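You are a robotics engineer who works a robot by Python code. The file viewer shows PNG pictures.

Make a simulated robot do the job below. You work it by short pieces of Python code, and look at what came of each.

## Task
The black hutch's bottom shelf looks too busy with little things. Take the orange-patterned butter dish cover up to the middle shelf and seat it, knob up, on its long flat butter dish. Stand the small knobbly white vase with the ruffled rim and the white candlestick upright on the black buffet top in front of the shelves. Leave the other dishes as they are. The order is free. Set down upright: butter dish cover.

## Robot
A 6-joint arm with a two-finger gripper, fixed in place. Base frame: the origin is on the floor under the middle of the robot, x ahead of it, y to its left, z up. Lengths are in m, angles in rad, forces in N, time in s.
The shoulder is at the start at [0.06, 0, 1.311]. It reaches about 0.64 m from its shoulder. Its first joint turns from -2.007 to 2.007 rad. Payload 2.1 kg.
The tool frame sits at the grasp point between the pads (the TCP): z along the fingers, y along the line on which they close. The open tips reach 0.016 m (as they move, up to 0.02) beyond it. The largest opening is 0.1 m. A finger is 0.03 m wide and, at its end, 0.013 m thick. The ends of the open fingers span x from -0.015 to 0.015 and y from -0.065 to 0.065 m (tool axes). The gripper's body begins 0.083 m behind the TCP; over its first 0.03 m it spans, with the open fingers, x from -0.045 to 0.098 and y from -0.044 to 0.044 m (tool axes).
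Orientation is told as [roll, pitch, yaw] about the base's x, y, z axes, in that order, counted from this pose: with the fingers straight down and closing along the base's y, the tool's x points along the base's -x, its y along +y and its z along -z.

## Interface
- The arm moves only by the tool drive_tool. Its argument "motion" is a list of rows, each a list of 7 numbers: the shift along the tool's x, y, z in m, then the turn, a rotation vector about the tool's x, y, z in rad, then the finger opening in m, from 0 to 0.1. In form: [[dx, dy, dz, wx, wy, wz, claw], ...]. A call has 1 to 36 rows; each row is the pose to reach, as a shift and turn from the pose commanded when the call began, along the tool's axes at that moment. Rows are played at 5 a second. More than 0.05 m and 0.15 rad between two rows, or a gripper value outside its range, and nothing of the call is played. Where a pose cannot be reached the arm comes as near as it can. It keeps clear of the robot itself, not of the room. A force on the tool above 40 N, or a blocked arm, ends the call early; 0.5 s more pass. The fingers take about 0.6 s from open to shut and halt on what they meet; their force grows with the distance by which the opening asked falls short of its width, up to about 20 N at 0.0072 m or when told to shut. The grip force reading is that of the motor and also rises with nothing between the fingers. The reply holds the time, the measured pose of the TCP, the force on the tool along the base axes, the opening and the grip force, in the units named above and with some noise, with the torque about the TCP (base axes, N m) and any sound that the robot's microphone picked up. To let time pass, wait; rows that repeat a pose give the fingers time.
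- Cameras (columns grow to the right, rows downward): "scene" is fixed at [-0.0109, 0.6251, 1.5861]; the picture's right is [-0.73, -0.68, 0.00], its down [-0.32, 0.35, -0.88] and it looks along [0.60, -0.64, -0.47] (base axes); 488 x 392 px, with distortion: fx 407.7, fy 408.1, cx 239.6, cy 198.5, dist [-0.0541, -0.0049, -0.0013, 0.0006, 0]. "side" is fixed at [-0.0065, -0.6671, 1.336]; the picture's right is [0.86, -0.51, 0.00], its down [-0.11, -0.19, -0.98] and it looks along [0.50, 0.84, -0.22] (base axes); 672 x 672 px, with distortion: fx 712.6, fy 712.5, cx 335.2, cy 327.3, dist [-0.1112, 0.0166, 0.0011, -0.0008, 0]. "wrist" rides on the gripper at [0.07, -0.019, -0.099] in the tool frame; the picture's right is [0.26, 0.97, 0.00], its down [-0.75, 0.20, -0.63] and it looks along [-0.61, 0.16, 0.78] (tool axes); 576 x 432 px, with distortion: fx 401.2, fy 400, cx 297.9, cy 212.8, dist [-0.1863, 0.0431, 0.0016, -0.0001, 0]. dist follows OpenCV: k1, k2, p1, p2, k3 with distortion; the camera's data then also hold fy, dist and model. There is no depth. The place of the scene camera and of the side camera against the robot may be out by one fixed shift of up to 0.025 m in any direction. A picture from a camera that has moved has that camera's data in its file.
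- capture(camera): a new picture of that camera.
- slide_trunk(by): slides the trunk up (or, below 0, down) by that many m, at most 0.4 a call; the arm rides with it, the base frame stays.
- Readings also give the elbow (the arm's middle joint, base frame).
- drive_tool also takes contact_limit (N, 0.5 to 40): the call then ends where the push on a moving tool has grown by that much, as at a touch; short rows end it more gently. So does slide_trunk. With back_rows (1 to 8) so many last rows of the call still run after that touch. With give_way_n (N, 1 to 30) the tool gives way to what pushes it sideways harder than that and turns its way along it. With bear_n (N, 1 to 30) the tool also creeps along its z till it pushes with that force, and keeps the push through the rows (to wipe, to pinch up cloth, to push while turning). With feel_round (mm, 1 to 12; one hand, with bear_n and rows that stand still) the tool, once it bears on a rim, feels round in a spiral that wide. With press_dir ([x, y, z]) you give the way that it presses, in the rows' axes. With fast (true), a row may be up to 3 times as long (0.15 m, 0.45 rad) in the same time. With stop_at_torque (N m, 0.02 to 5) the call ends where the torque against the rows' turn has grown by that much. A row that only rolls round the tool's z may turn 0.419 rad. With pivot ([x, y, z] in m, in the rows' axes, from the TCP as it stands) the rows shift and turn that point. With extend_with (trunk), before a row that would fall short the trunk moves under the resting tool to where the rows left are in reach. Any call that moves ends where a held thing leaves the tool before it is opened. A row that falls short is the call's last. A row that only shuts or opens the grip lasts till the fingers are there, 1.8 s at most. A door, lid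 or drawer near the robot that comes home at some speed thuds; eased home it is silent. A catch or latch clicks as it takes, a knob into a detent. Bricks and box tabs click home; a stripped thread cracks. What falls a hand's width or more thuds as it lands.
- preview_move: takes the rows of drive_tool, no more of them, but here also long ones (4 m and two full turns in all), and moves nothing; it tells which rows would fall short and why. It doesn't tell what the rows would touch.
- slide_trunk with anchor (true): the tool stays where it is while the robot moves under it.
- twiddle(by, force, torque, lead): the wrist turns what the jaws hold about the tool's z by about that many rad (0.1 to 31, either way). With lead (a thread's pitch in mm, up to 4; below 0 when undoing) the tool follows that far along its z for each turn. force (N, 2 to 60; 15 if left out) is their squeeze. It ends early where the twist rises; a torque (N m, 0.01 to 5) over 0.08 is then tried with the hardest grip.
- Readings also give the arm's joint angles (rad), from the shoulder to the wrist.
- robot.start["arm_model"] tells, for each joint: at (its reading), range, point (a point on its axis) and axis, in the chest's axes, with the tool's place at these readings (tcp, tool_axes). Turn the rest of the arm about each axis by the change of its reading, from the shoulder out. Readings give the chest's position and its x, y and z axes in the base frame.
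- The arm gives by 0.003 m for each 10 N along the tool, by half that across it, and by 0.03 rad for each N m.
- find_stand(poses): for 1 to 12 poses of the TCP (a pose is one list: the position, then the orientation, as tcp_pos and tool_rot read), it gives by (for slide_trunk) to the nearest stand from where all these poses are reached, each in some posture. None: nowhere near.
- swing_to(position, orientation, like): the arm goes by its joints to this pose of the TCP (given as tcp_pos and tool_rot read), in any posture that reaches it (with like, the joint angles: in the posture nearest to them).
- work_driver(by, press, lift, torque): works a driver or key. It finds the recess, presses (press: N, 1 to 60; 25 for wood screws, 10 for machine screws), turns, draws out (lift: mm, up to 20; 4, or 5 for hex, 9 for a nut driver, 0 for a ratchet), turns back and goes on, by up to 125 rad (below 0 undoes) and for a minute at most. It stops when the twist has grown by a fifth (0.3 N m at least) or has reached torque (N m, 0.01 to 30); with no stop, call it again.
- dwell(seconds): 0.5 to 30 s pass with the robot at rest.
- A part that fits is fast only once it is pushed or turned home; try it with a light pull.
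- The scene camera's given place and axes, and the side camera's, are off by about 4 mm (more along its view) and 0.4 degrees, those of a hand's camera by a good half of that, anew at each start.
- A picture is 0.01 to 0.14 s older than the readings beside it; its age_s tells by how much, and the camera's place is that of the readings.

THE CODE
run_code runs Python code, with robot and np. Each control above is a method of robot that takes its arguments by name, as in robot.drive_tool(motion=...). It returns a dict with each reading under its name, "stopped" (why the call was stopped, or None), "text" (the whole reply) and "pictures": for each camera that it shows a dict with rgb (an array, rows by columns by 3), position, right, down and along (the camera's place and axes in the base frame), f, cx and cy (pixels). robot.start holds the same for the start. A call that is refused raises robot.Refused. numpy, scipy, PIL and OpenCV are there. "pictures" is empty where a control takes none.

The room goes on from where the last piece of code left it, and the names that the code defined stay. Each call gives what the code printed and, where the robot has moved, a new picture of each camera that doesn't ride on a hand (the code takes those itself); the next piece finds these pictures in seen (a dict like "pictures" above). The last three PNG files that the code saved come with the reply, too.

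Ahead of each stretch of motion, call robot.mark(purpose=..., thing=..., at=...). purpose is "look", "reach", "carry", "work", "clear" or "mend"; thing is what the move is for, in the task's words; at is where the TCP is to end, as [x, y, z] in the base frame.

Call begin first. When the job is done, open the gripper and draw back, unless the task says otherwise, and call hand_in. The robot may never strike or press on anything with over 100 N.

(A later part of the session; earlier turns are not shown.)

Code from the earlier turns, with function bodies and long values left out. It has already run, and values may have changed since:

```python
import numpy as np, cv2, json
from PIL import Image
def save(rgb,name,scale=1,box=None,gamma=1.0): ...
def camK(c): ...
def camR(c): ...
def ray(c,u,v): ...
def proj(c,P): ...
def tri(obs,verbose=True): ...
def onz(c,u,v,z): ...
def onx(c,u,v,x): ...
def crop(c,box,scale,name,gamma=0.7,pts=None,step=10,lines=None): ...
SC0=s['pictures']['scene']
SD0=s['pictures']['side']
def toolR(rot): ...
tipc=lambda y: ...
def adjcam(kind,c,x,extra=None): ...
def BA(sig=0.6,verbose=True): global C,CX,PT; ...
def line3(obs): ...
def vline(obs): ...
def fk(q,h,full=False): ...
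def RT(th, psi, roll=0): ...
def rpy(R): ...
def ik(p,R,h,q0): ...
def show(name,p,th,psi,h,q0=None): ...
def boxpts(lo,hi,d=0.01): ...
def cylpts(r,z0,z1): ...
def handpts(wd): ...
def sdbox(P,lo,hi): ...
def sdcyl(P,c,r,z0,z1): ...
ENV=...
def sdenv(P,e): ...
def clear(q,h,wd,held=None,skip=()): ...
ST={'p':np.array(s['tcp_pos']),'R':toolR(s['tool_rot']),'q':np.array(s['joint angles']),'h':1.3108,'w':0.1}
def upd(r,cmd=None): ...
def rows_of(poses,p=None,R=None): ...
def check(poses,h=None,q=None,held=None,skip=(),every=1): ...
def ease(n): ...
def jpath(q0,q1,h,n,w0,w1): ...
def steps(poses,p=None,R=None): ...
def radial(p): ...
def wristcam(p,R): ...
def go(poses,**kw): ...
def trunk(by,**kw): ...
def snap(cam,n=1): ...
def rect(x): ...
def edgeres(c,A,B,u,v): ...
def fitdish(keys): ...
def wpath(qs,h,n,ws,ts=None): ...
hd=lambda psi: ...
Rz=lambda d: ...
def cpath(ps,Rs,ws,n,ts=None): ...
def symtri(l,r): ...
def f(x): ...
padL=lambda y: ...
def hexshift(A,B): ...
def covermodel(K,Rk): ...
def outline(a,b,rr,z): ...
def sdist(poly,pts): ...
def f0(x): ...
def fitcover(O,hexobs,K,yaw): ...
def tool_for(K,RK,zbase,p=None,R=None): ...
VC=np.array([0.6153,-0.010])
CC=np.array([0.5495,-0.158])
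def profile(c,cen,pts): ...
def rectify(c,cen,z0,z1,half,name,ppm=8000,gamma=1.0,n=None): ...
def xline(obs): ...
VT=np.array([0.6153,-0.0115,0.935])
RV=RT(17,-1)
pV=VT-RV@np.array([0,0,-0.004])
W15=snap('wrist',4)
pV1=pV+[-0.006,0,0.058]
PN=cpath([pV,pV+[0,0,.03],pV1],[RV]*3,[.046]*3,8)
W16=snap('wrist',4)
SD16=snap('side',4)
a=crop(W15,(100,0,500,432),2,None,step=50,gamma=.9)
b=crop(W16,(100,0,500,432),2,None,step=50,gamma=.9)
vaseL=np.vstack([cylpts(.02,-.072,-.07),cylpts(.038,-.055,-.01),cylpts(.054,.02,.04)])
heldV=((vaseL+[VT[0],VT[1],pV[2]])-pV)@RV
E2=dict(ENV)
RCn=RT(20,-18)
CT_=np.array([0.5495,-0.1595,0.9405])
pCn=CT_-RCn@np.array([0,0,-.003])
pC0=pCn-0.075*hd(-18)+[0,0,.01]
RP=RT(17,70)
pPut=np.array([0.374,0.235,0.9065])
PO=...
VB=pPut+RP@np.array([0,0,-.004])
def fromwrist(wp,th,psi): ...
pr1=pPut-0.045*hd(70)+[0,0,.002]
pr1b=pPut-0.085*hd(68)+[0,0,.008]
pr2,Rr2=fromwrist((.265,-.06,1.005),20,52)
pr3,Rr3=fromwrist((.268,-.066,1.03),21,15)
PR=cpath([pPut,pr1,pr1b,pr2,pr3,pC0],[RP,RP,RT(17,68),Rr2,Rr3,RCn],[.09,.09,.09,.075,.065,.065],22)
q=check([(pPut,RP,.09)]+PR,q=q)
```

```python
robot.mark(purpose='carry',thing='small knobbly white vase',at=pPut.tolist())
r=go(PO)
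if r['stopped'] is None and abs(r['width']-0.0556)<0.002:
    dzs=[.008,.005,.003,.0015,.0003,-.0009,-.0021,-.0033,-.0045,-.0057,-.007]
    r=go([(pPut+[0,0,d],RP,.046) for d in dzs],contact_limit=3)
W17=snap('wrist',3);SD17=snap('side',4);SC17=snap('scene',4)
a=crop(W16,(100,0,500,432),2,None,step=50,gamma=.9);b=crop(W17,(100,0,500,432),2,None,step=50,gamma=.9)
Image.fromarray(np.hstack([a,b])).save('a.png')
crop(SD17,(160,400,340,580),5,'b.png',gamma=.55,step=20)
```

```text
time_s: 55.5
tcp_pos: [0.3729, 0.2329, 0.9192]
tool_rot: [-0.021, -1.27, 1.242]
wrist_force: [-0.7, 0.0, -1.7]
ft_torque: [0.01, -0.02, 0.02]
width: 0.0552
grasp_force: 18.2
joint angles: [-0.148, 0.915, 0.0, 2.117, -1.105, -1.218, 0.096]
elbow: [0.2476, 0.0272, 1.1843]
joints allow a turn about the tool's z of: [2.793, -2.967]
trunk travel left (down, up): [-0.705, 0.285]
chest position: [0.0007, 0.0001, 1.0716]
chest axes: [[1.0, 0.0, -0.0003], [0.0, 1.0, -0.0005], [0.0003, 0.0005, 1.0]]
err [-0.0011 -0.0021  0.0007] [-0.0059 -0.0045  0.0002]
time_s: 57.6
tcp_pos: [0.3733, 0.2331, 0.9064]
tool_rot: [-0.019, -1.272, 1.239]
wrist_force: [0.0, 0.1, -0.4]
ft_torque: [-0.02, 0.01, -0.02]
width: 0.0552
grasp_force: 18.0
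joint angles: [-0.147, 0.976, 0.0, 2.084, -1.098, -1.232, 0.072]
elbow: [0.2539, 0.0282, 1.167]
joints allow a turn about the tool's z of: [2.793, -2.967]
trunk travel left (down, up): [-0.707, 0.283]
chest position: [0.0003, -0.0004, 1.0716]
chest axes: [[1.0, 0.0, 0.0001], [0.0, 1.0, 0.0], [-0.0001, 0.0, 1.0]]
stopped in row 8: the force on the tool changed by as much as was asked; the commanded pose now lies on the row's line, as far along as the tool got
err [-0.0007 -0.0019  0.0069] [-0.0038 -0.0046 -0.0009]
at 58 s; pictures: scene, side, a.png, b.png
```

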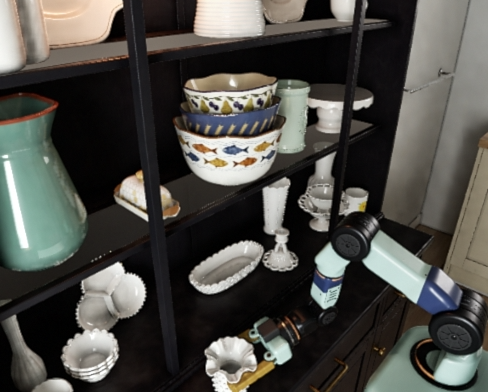

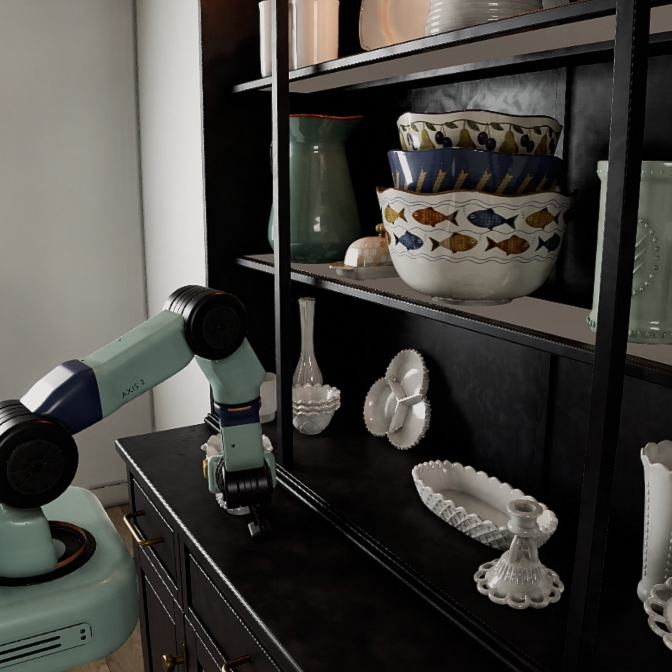

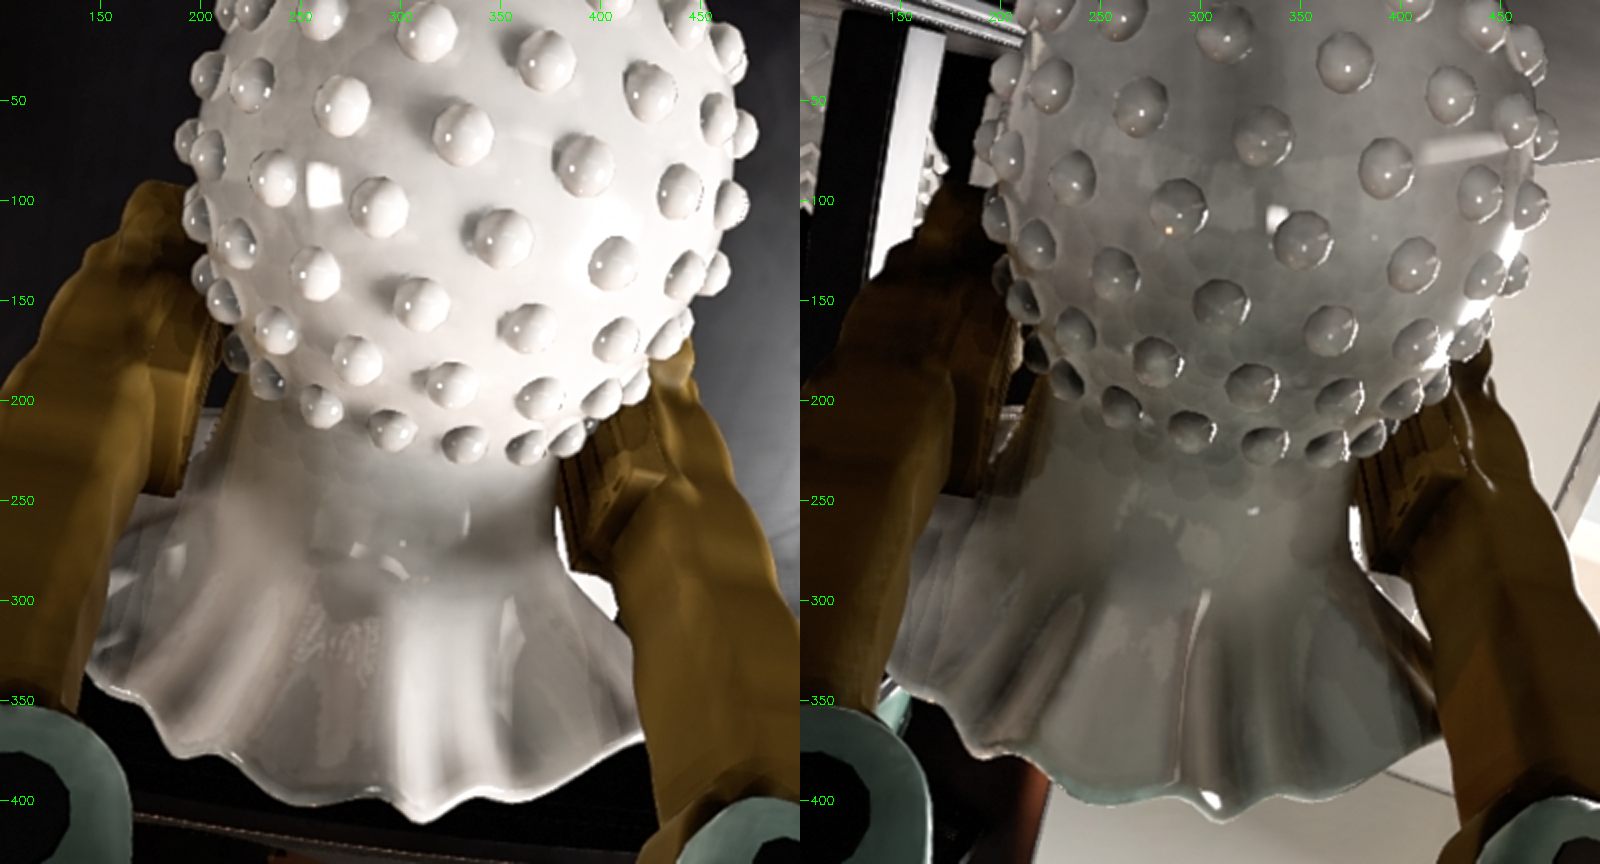

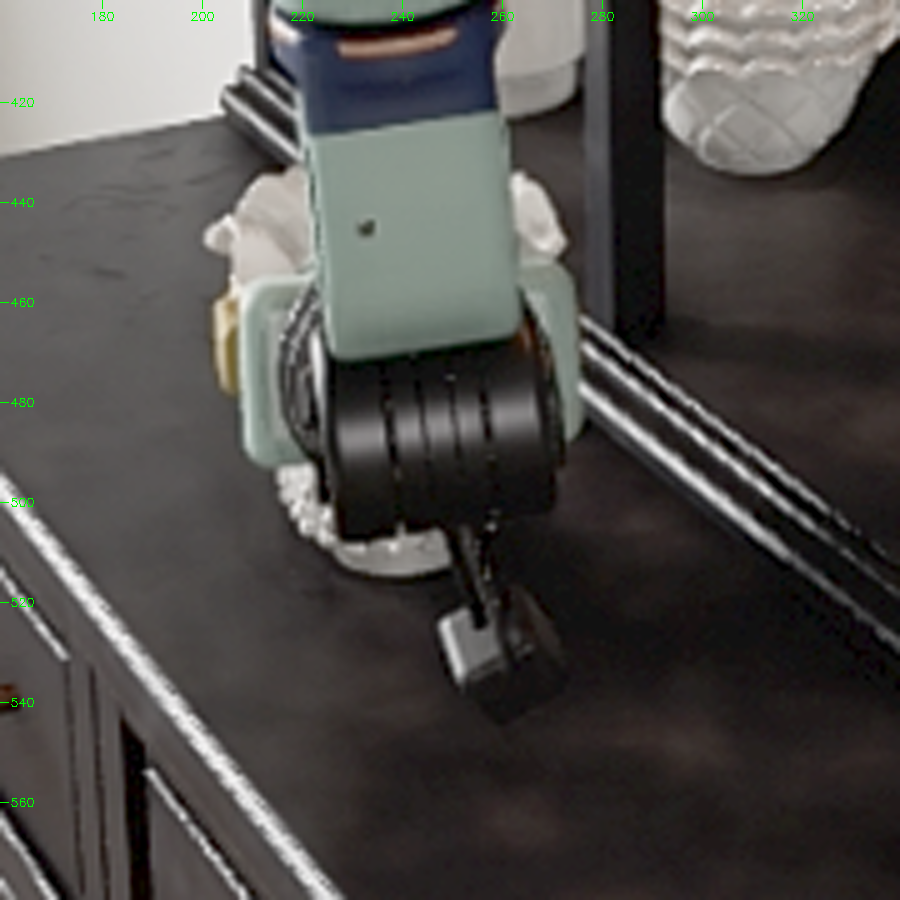

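```python
pS=ST['p'].copy();RS=ST['R'].copy()
CT_=np.array([0.5495,-0.1595,0.938]);pCn=CT_-RCn@np.array([0,0,-.003]);pC0=pCn-0.075*hd(-18)+[0,0,.01]
PR=cpath([pS,pS-0.045*hd(70)+[0,0,.002],pS-0.085*hd(68)+[0,0,.008],pr2,pr3,pC0],[RS,RP,RT(17,68),Rr2,Rr3,RCn],[.09,.09,.09,.075,.065,.065],23)
PR=[(pS,RS,.09)]+PR;print(steps(PR))
robot.mark(purpose='clear',thing='small knobbly white vase',at=PR[6][0].tolist())
print(robot.preview_move(motion=rows_of(PR))['text'])
r=go(PR[:7])
if r['stopped'] is None:
    robot.mark(purpose='reach',thing='white candlestick',at=pC0.tolist())
    r=go(PR[7:])
W18=snap('wrist',4);SD18=snap('side',4);SC18=snap('scene',4);POSE18=(ST['pm'].copy(),ST['Rm'].copy())
c18=adjcam('wrist',W18,CX)
rectify(c18,CC,0.87,0.98,0.06,'a.png',gamma=.9)
```

```text
(np.float64(0.0232), 0.0997)
every row is in reach
time_s: 60.1
tcp_pos: [0.3527, 0.1343, 0.9198]
tool_rot: [0.015, -1.255, 1.082]
wrist_force: [0.9, 0.2, 0.0]
ft_torque: [0.0, -0.02, 0.01]
width: 0.0849
grasp_force: 0.0
joint angles: [0.26, 0.864, 0.0, 2.337, -1.339, -1.269, -0.054]
elbow: [0.2371, -0.0466, 1.1926]
joints allow a turn about the tool's z of: [2.967, -2.967]
trunk travel left (down, up): [-0.707, 0.283]
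chest position: [0.0004, -0.0002, 1.0716]
chest axes: [[1.0, 0.0, 0.0], [0.0, 1.0, -0.0002], [0.0, 0.0002, 1.0]]
err [ 0.001  -0.0006  0.0001] [0.0002 0.0033 0.0039]
time_s: 63.9
tcp_pos: [0.4838, -0.1386, 0.9452]
tool_rot: [0.001, -1.219, -0.308]
wrist_force: [0.5, 0.3, -0.4]
ft_torque: [-0.01, 0.03, -0.06]
width: 0.0651
grasp_force: 0.1
joint angles: [0.319, 0.735, 0.0, 2.206, -0.009, -1.018, 0.002]
elbow: [0.2175, -0.0539, 1.2127]
joints allow a turn about the tool's z of: [2.967, -2.967]
trunk travel left (down, up): [-0.707, 0.283]
chest position: [0.0005, -0.0004, 1.0716]
chest axes: [[1.0, 0.0, -0.0001], [0.0, 1.0, 0.0], [0.0001, 0.0, 1.0]]
err [ 0.0029 -0.0014 -0.0018] [0.0012 0.0025 0.0071]
at 64 s; pictures: scene, side, a.png
```

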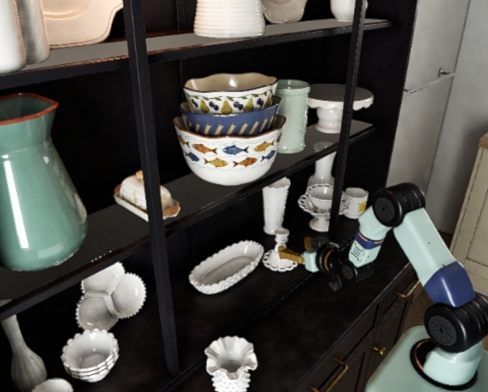

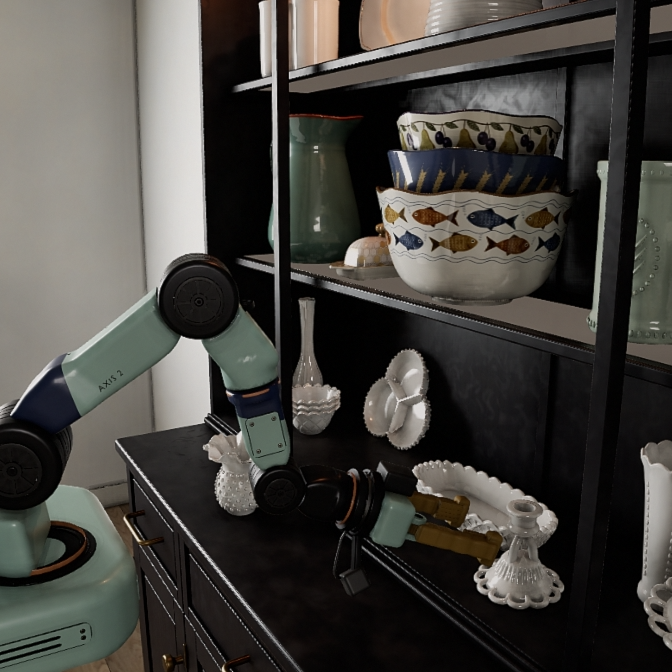

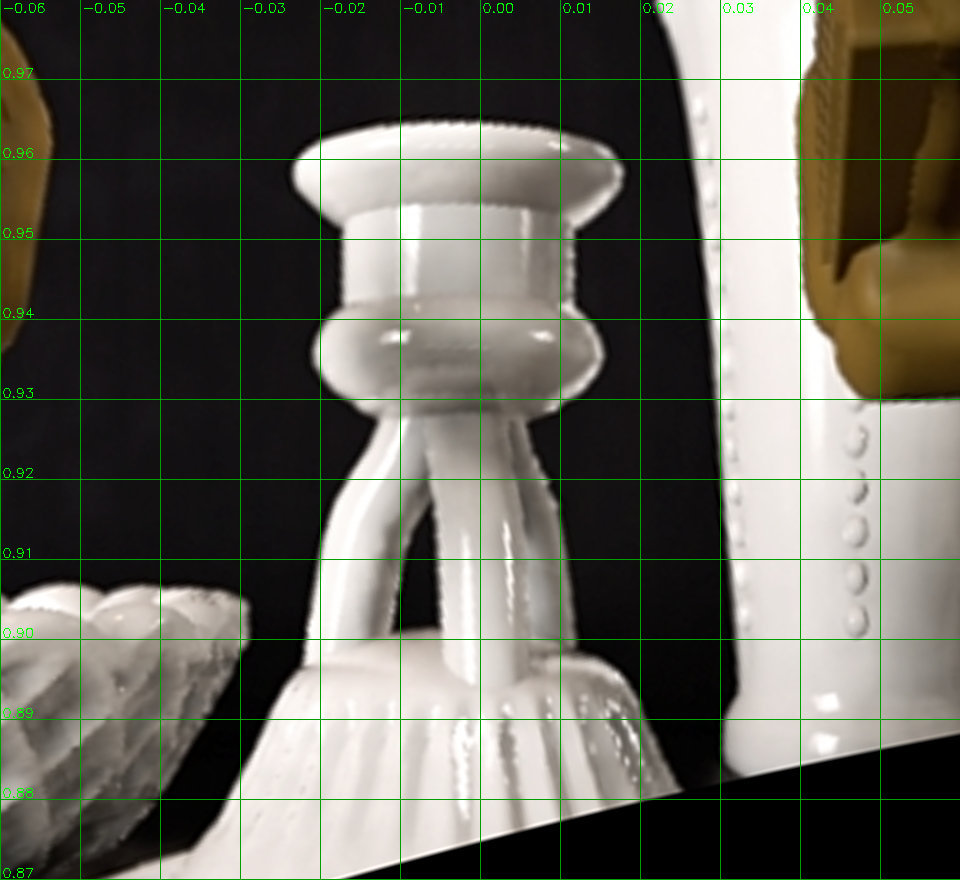

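```python
ST['p'],ST['R']=ST['pm'].copy(),ST['Rm'].copy()
print(W18['position']-ST['R']@np.array([0.0697,-0.0172,-0.0993]),ST['p'])
CT_=np.array([0.5497,-0.1575,0.9362]);pCn=CT_-RCn@np.array([0,0,-.003])
PS=cpath([ST['p'],pCn-0.03*hd(-18)+[0,0,.002],pCn],[ST['R'],RCn,RCn],[.065,.06,.056],7);check(PS,every=3)
robot.mark(purpose='reach',thing='white candlestick',at=pCn.tolist())
r=go(PS+[(pCn,RCn,.042),(pCn,RCn,.022)],contact_limit=5)
W19=snap('wrist',4);SD19=snap('side',4)
crop(W19,(0,0,576,432),2,'a.png',step=50,gamma=.7)
a=crop(SD18,(440,470,590,620),4,None,gamma=.7,step=20);b=crop(SD19,(440,470,590,620),4,None,gamma=.7,step=20)
Image.fromarray(np.hstack([a,b])).save('b.png')
```

```text
[ 0.4821 -0.1372  0.9461] [ 0.4838 -0.1386  0.9452]
0 [ 0.49  -0.14   0.943] [ 0.32  0.76  2.16 -0.01 -1.    0.  ] e0.0000 ('fing', 'candle') 0.028
3 [ 0.524 -0.149  0.937] [ 0.31  0.85  1.95  0.01 -0.88 -0.  ] e0.0000 ('fing', 'candle') 0.009
6 [ 0.552 -0.158  0.935] [ 0.31  0.93  1.75  0.01 -0.76 -0.  ] e0.0000 ('fing', 'candle') 0.006
worst [(('fing', 'candle'), 0.006), (('fing', 'boat'), 0.008), (('fing', 'candleb'), 0.029), (('cam', 'bshelf'), 0.033), (('cam', 'buffet'), 0.047), (('body', 'candle'), 0.052)]
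time_s: 68.6
tcp_pos: [0.5511, -0.1568, 0.9369]
tool_rot: [-0.015, -1.219, -0.306]
wrist_force: [-1.3, -0.3, -0.4]
mean force: [0.16, -0.03, 0.22]
ft_torque: [0.01, -0.01, 0.0]
width: 0.0293
grasp_force: 19.4
joint angles: [0.304, 0.925, 0.0, 1.758, 0.023, -0.757, -0.016]
elbow: [0.2463, -0.0562, 1.1799]
joints allow a turn about the tool's z of: [2.967, -2.967]
trunk travel left (down, up): [-0.707, 0.283]
chest position: [0.0005, -0.0003, 1.0716]
chest axes: [[1.0, 0.0, 0.0], [0.0, 1.0, -0.0001], [0.0, 0.0001, 1.0]]
err [-0.0013  0.0016  0.0017] [-0.0041  0.0042 -0.0059]
at 69 s; pictures: scene, side, a.png, b.png
```

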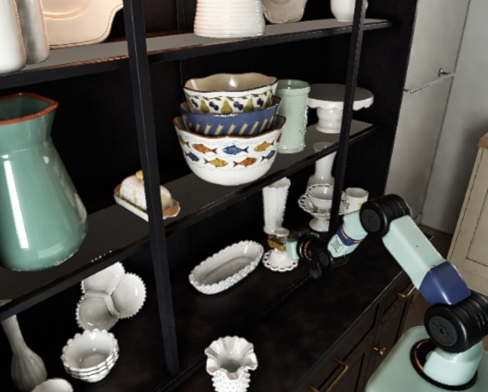

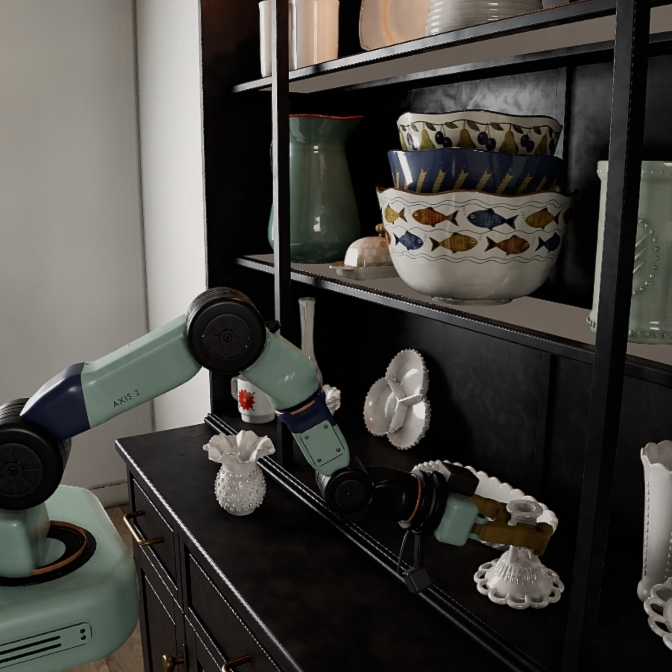

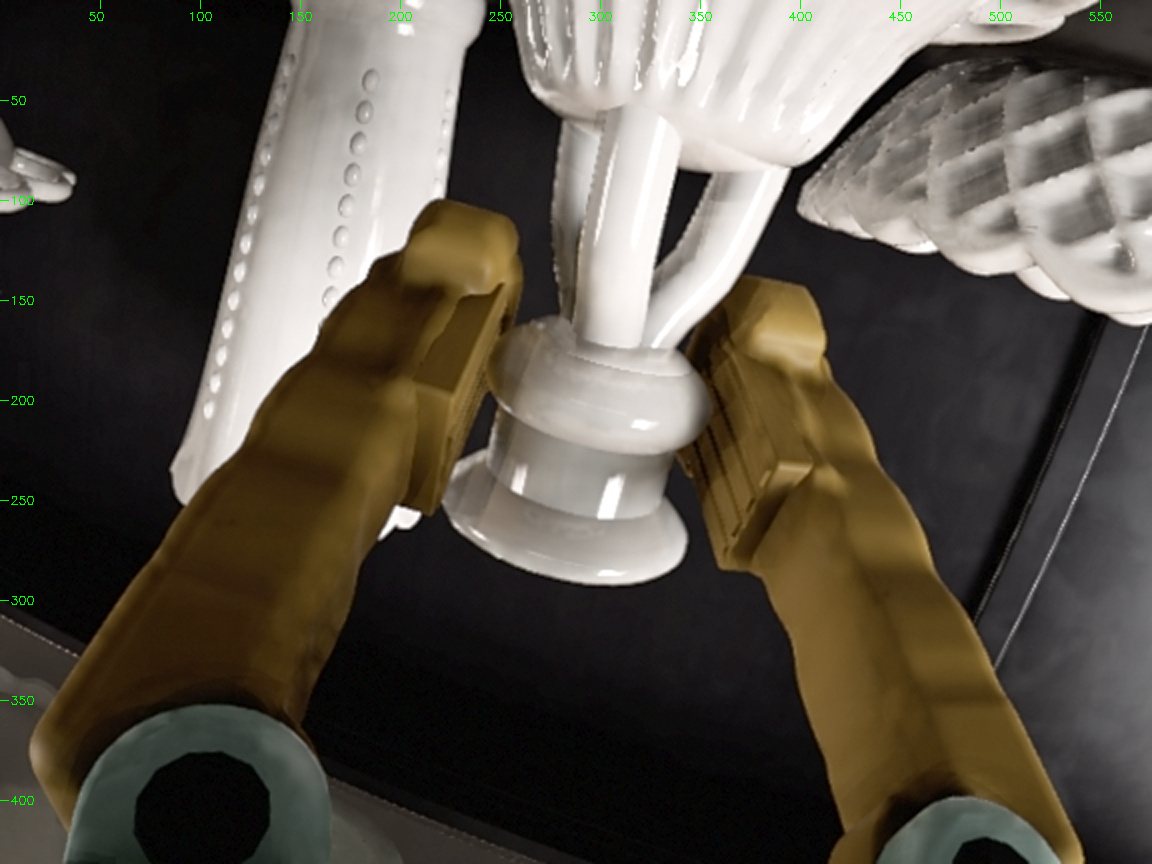

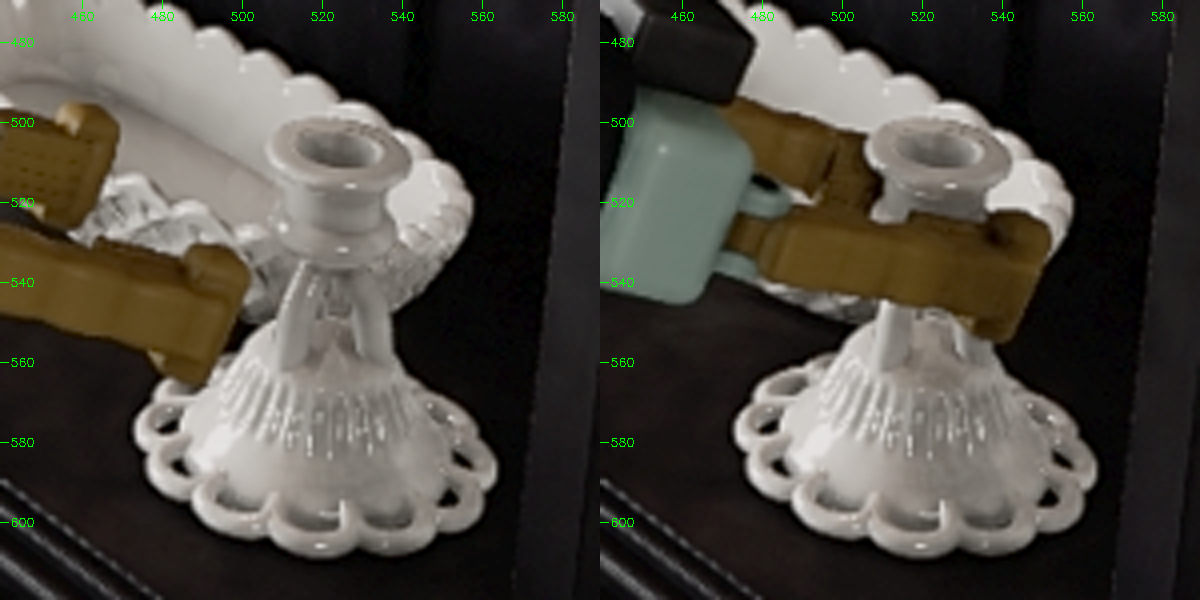

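```python
canL=np.vstack([cylpts(.054,-.0762,-.066),cylpts(.03,-.06,-.04),cylpts(.02,-.03,.025)])
heldC=((canL+CT_)-pCn)@RCn
RQ=RT(20,-64);pQ=np.array([0.372,-0.222,pCn[2]-0.025])
ENV['boat']=('b',(.575,-.11,.85),(.675,.11,.906))
PT_=cpath([pCn,pCn+[-.008,-.002,.018],np.array([.47,-.172,.963]),np.array([.395,-.205,.948]),pQ+[0,0,.011]],[RCn,RCn,RT(20,-35),RT(20,-57),RQ],[.022]*5,18);print(steps(PT_))
q=check(PT_,held=heldC,skip=['candle','candleb'],every=3)
print(robot.preview_move(motion=rows_of(PT_))['text'])
robot.mark(purpose='carry',thing='white candlestick',at=pQ.tolist())
r=go(PT_)
W20=snap('wrist',2)
a=crop(W19,(150,0,500,320),2,None,step=50,gamma=.9);b=crop(W20,(150,0,500,320),2,None,step=50,gamma=.9)
Image.fromarray(np.hstack([a,b])).save('a.png')
if r['stopped'] is None and abs(r['width']-0.0293)<0.002:
    dzs=[.008,.005,.003,.0015,.0003,-.0009,-.0021,-.0033,-.0045,-.0057,-.007]
    r=go([(pQ+[0,0,d],RQ,.022) for d in dzs],contact_limit=3)
W21=snap('wrist',2);crop(W21,(150,0,500,320),2,'b.png',step=50,gamma=.9)
```

```text
(np.float64(0.0153), 0.0652)
0 [ 0.549 -0.159  0.946] [ 0.32  0.88  1.79 -0.   -0.75  0.  ] e0.0000 ('held', 'boat') 0.003
3 [ 0.525 -0.164  0.959] [ 0.29  0.78  1.93  0.15 -0.8  -0.07] e0.0000 ('held', 'boat') 0.021
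6 [ 0.482 -0.17   0.963] [ 0.24  0.69  2.14  0.39 -0.93 -0.12] e0.0000 ('held', 'bshelf') 0.028
9 [ 0.441 -0.182  0.961] [ 0.17  0.66  2.25  0.64 -1.04 -0.14] e0.0000 ('held', 'bshelf') 0.026
12 [ 0.405 -0.199  0.952] [ 0.15  0.69  2.29  0.84 -1.11 -0.13] e0.0000 ('held', 'bshelf') 0.017
15 [ 0.381 -0.215  0.935] [ 0.15  0.77  2.28  0.95 -1.16 -0.08] e0.0000 ('held', 'bshelf') 0.021
17 [ 0.372 -0.222  0.921] [ 0.16  0.83  2.25  0.97 -1.19 -0.05] e0.0000 ('held', 'buffet') 0.011
worst [(('held', 'boat'), 0.003), (('held', 'bshelf'), 0.011), (('held', 'buffet'), 0.011), (('cam', 'buffet'), 0.033), (('fing', 'boat'), 0.036), (('cam', 'bshelf'), 0.044)]
every row is in reach
time_s: 72.7
tcp_pos: [0.37, -0.2201, 0.922]
tool_rot: [0.007, -1.223, -1.126]
wrist_force: [-0.5, -0.6, -2.4]
ft_torque: [0.01, -0.01, 0.02]
width: 0.0293
grasp_force: 19.2
joint angles: [0.155, 0.829, 0.0, 2.257, 0.981, -1.192, -0.045]
elbow: [0.2387, -0.0282, 1.1968]
joints allow a turn about the tool's z of: [2.967, -2.967]
trunk travel left (down, up): [-0.707, 0.283]
chest position: [0.0007, -0.0004, 1.0716]
chest axes: [[1.0, 0.0, -0.0003], [0.0, 1.0, 0.0001], [0.0003, -0.0001, 1.0]]
err [-0.002   0.0019  0.0008] [-0.0001 -0.0027 -0.0024]
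time_s: 74.7
tcp_pos: [0.3704, -0.2199, 0.9125]
tool_rot: [0.001, -1.223, -1.12]
wrist_force: [0.6, -0.1, 0.6]
ft_torque: [-0.04, 0.06, 0.03]
width: 0.0293
grasp_force: 19.5
joint angles: [0.154, 0.878, 0.0, 2.238, 0.97, -1.208, -0.021]
elbow: [0.2436, -0.0297, 1.1866]
joints allow a turn about the tool's z of: [2.967, -2.967]
trunk travel left (down, up): [-0.707, 0.283]
chest position: [0.0005, -0.0003, 1.0716]
chest axes: [[1.0, 0.0, 0.0], [0.0, 1.0, -0.0001], [0.0, 0.0001, 1.0]]
stopped in row 7: the force on the tool changed by as much as was asked; the commanded pose now lies on the row's line, as far along as the tool got
err [-0.0016  0.0021  0.0093] [-0.001  -0.0009 -0.002 ]
at 75 s; pictures: scene, side, a.png, b.png
```

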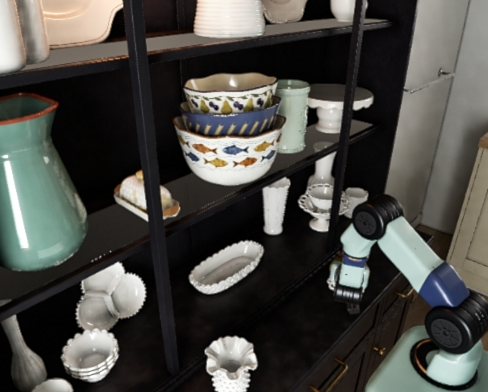

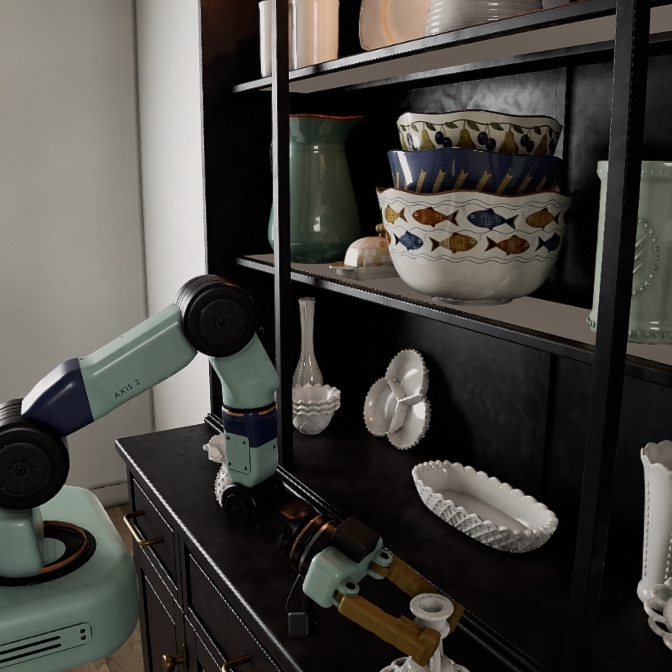

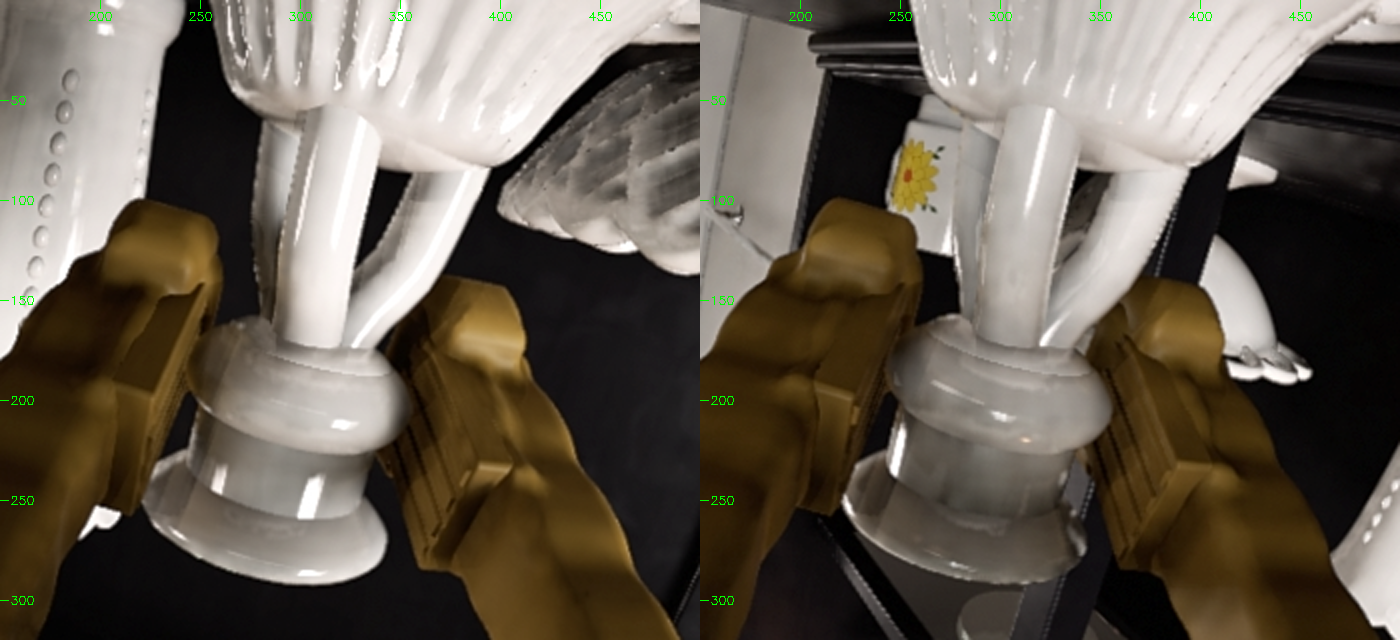

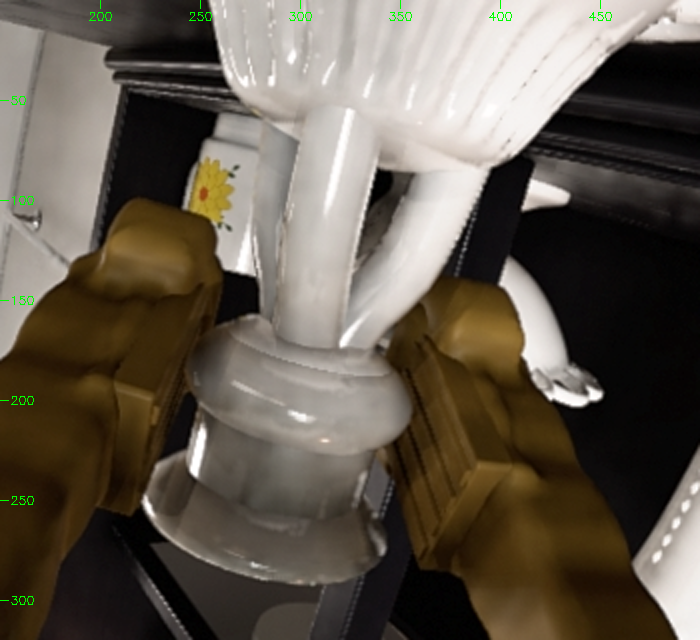

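```python
pS=ST['p'].copy();RS=ST['R'].copy();CB=pS+RS@np.array([0,0,-.003])
ENV['candle']=('c',tuple(CB[:2]),.021,.835,.937);ENV['candleb']=('c',tuple(CB[:2]),.054,.835,.86)
pe1=pS-0.04*hd(-64)+[0,0,.014];pe2=np.array([0.35,-0.14,0.985]);pe3=np.array([0.365,-0.125,1.06])
PU=[(pS,RS,.068)]+cpath([pS,pe1,pe2,pe3],[RS,RS,RT(32,-62),RT(45,-55)],[.068,.08,.1,.1],12);print(steps(PU))
q=check(PU)
print(robot.preview_move(motion=rows_of(PU))['text'])
```

```text
(np.float64(0.0198), 0.0599)
0 [ 0.37  -0.22   0.912] [ 0.15  0.88  2.24  0.97 -1.21 -0.02] e0.0000 ('fing', 'candle') 0.012
1 [ 0.364 -0.208  0.916] [ 0.1   0.85  2.29  1.02 -1.23  0.  ] e0.0000 ('fing', 'candle') 0.014
2 [ 0.356 -0.194  0.921] [ 0.04  0.82  2.35  1.08 -1.24  0.03] e0.0000 ('fing', 'candle') 0.016
3 [ 0.352 -0.18   0.929] [-0.03  0.76  2.39  1.14 -1.21  0.01] e0.0000 ('fing', 'candle') 0.022
4 [ 0.351 -0.167  0.941] [-0.07  0.65  2.42  1.21 -1.13 -0.08] e0.0000 ('fing', 'candle') 0.027
5 [ 0.351 -0.155  0.957] [-0.1   0.51  2.44  1.3  -1.04 -0.21] e0.0000 ('fing', 'candle') 0.038
6 [ 0.35  -0.145  0.974] [-0.12  0.37  2.43  1.42 -0.96 -0.38] e0.0000 ('fing', 'candle') 0.051
7 [ 0.35  -0.138  0.991] [-0.12  0.25  2.41  1.54 -0.89 -0.58] e0.0000 ('fing', 'candle') 0.063
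8 [ 0.352 -0.133  1.007] [-0.1   0.15  2.38  1.67 -0.84 -0.8 ] e0.0000 ('wrist', 'shoulder') 0.073
9 [ 0.355 -0.129  1.023] [-0.08  0.07  2.32  1.82 -0.8  -1.03] e0.0000 ('wrist', 'shoulder') 0.080
10 [ 0.359 -0.127  1.038] [-0.06  0.02  2.25  1.96 -0.79 -1.24] e0.0000 ('wrist', 'shoulder') 0.090
11 [ 0.362 -0.125  1.05 ] [-0.03 -0.01  2.18  2.09 -0.79 -1.42] e0.0000 ('wrist', 'shoulder') 0.102
12 [ 0.365 -0.125  1.06 ] [-0.01 -0.02  2.12  2.19 -0.8  -1.56] e0.0000 ('wrist', 'shoulder') 0.111
worst [(('fing', 'candle'), 0.012), (('cam', 'buffet'), 0.024), (('fing', 'candleb'), 0.032), (('fing', 'bshelf'), 0.047), (('body', 'candle'), 0.052), (('wrist', 'chest'), 0.056)]
every row is in reach
at 75 s; pictures: scene, side
```

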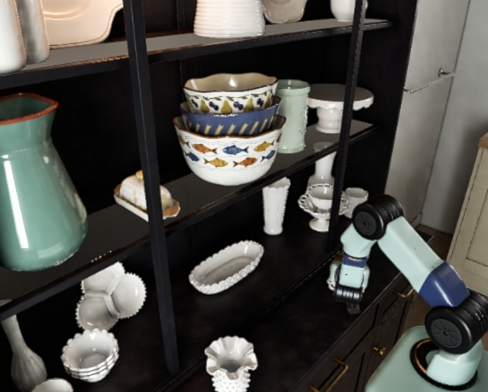

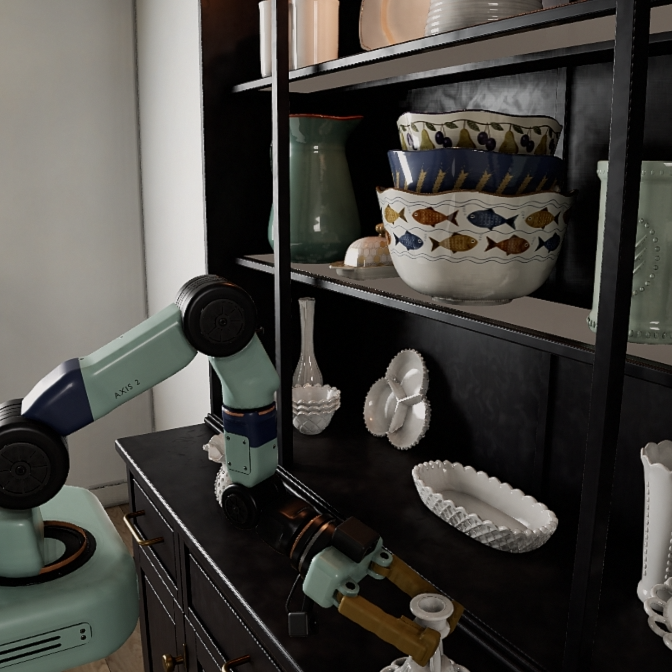

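```python
robot.mark(purpose='clear',thing='white candlestick',at=pe3.tolist())
r=go(PU)
SDF=snap('side',4);SCF=snap('scene',4)
a=crop(SC0,(0,0,488,392),2,None,gamma=.6,step=100);b=crop(SCF,(0,0,488,392),2,None,gamma=.6,step=100)
Image.fromarray(np.hstack([a,b])).save('a.png')
crop(SDF,(0,0,672,672),2,'b.png',gamma=.6,step=100)
g=lambda c:cv2.GaussianBlur(cv2.cvtColor(c['rgb'],cv2.COLOR_RGB2GRAY).astype(np.float32),(0,0),.8)
d=np.clip(np.abs(g(SDF)-g(SD0))*3,0,255).astype(np.uint8);Image.fromarray(cv2.resize(d,None,fx=1.5,fy=1.5)).save('c.png')
```

```text
time_s: 78.5
tcp_pos: [0.3662, -0.1255, 1.0588]
tool_rot: [0.0, -0.788, -0.96]
wrist_force: [-0.2, -0.5, 0.0]
ft_torque: [0.04, 0.0, -0.01]
width: 0.0997
grasp_force: 0.0
joint angles: [-0.01, -0.019, 0.0, 2.119, 2.178, -0.792, -1.552]
elbow: [0.0851, 0.002, 1.2929]
joints allow a turn about the tool's z of: [4.538, -1.396]
trunk travel left (down, up): [-0.707, 0.283]
chest position: [0.0005, -0.0002, 1.0716]
chest axes: [[1.0, 0.0, -0.0001], [0.0, 1.0, -0.0002], [0.0001, 0.0002, 1.0]]
err [ 0.0012 -0.0005 -0.0012] [-0.0021 -0.0015 -0.0001]
at 78 s; pictures: scene, side, a.png, b.png, c.png
```

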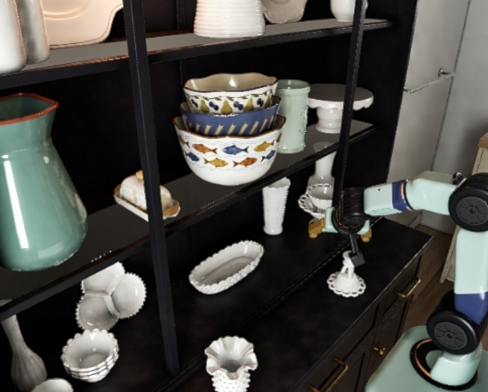

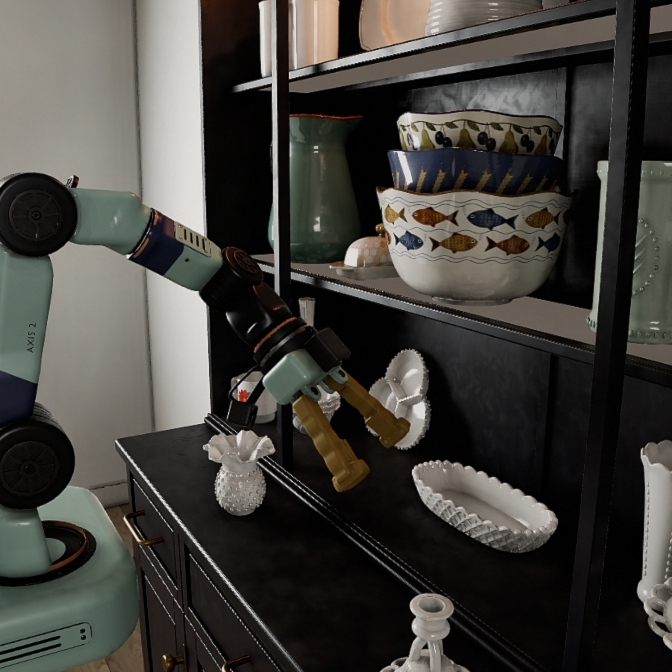

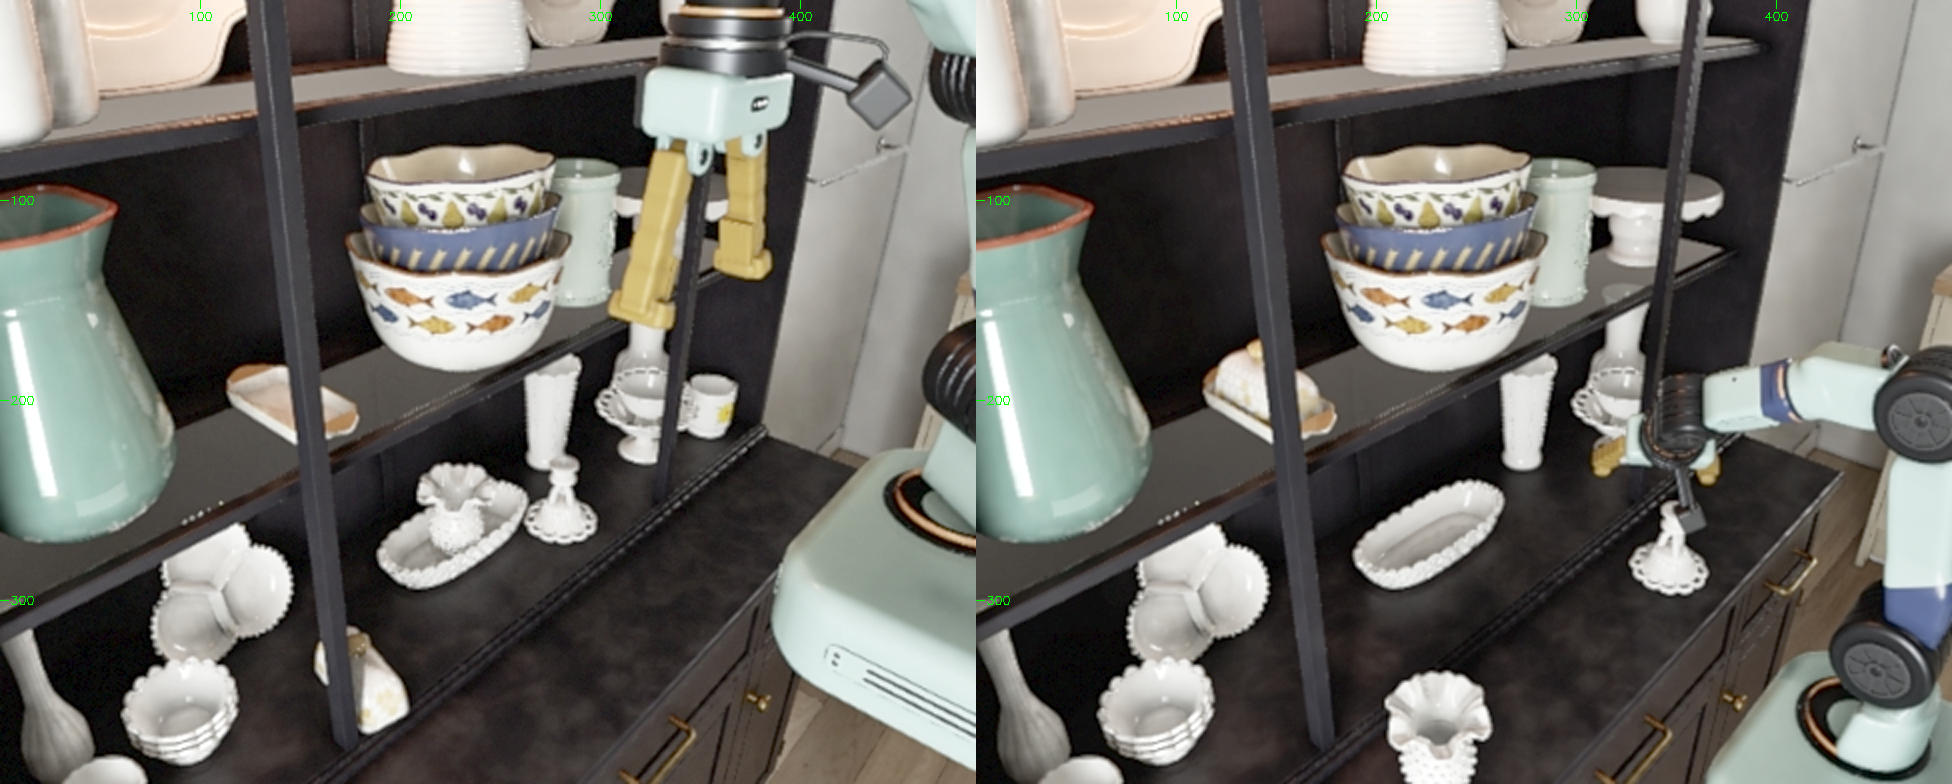

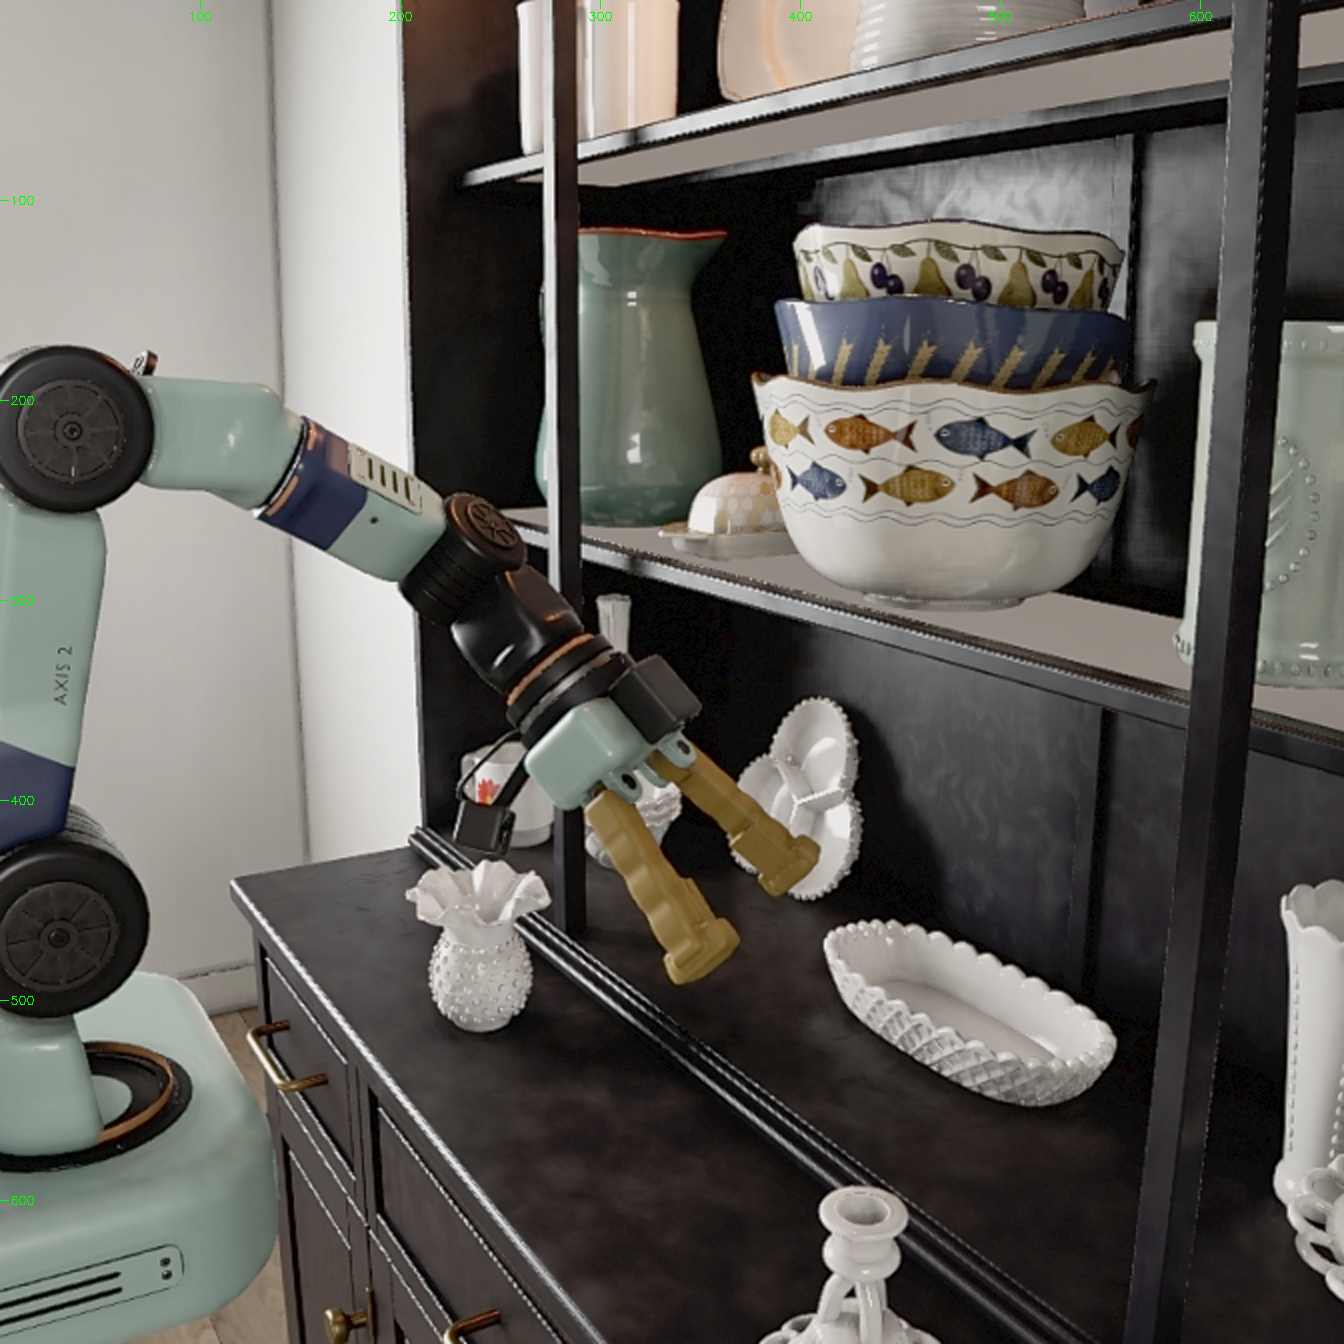

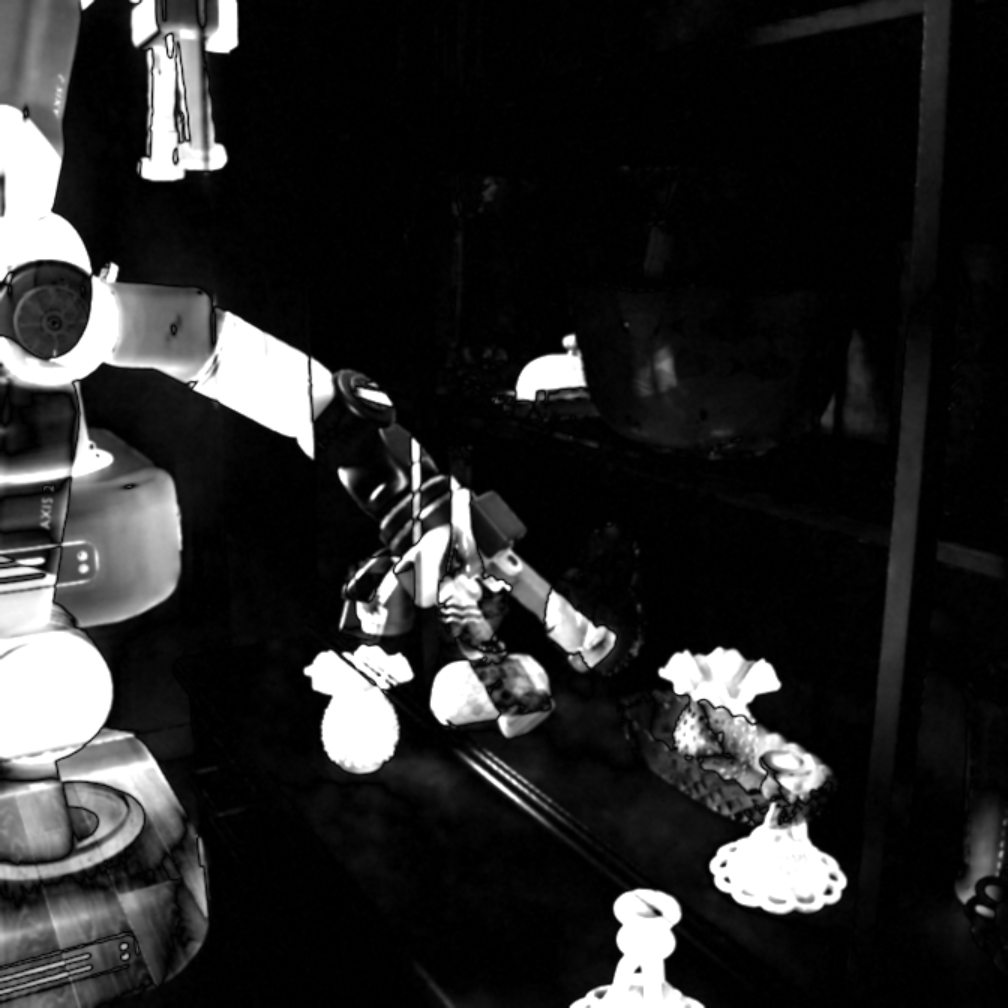

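Request:
hand_in()

```text
Handed in.
```

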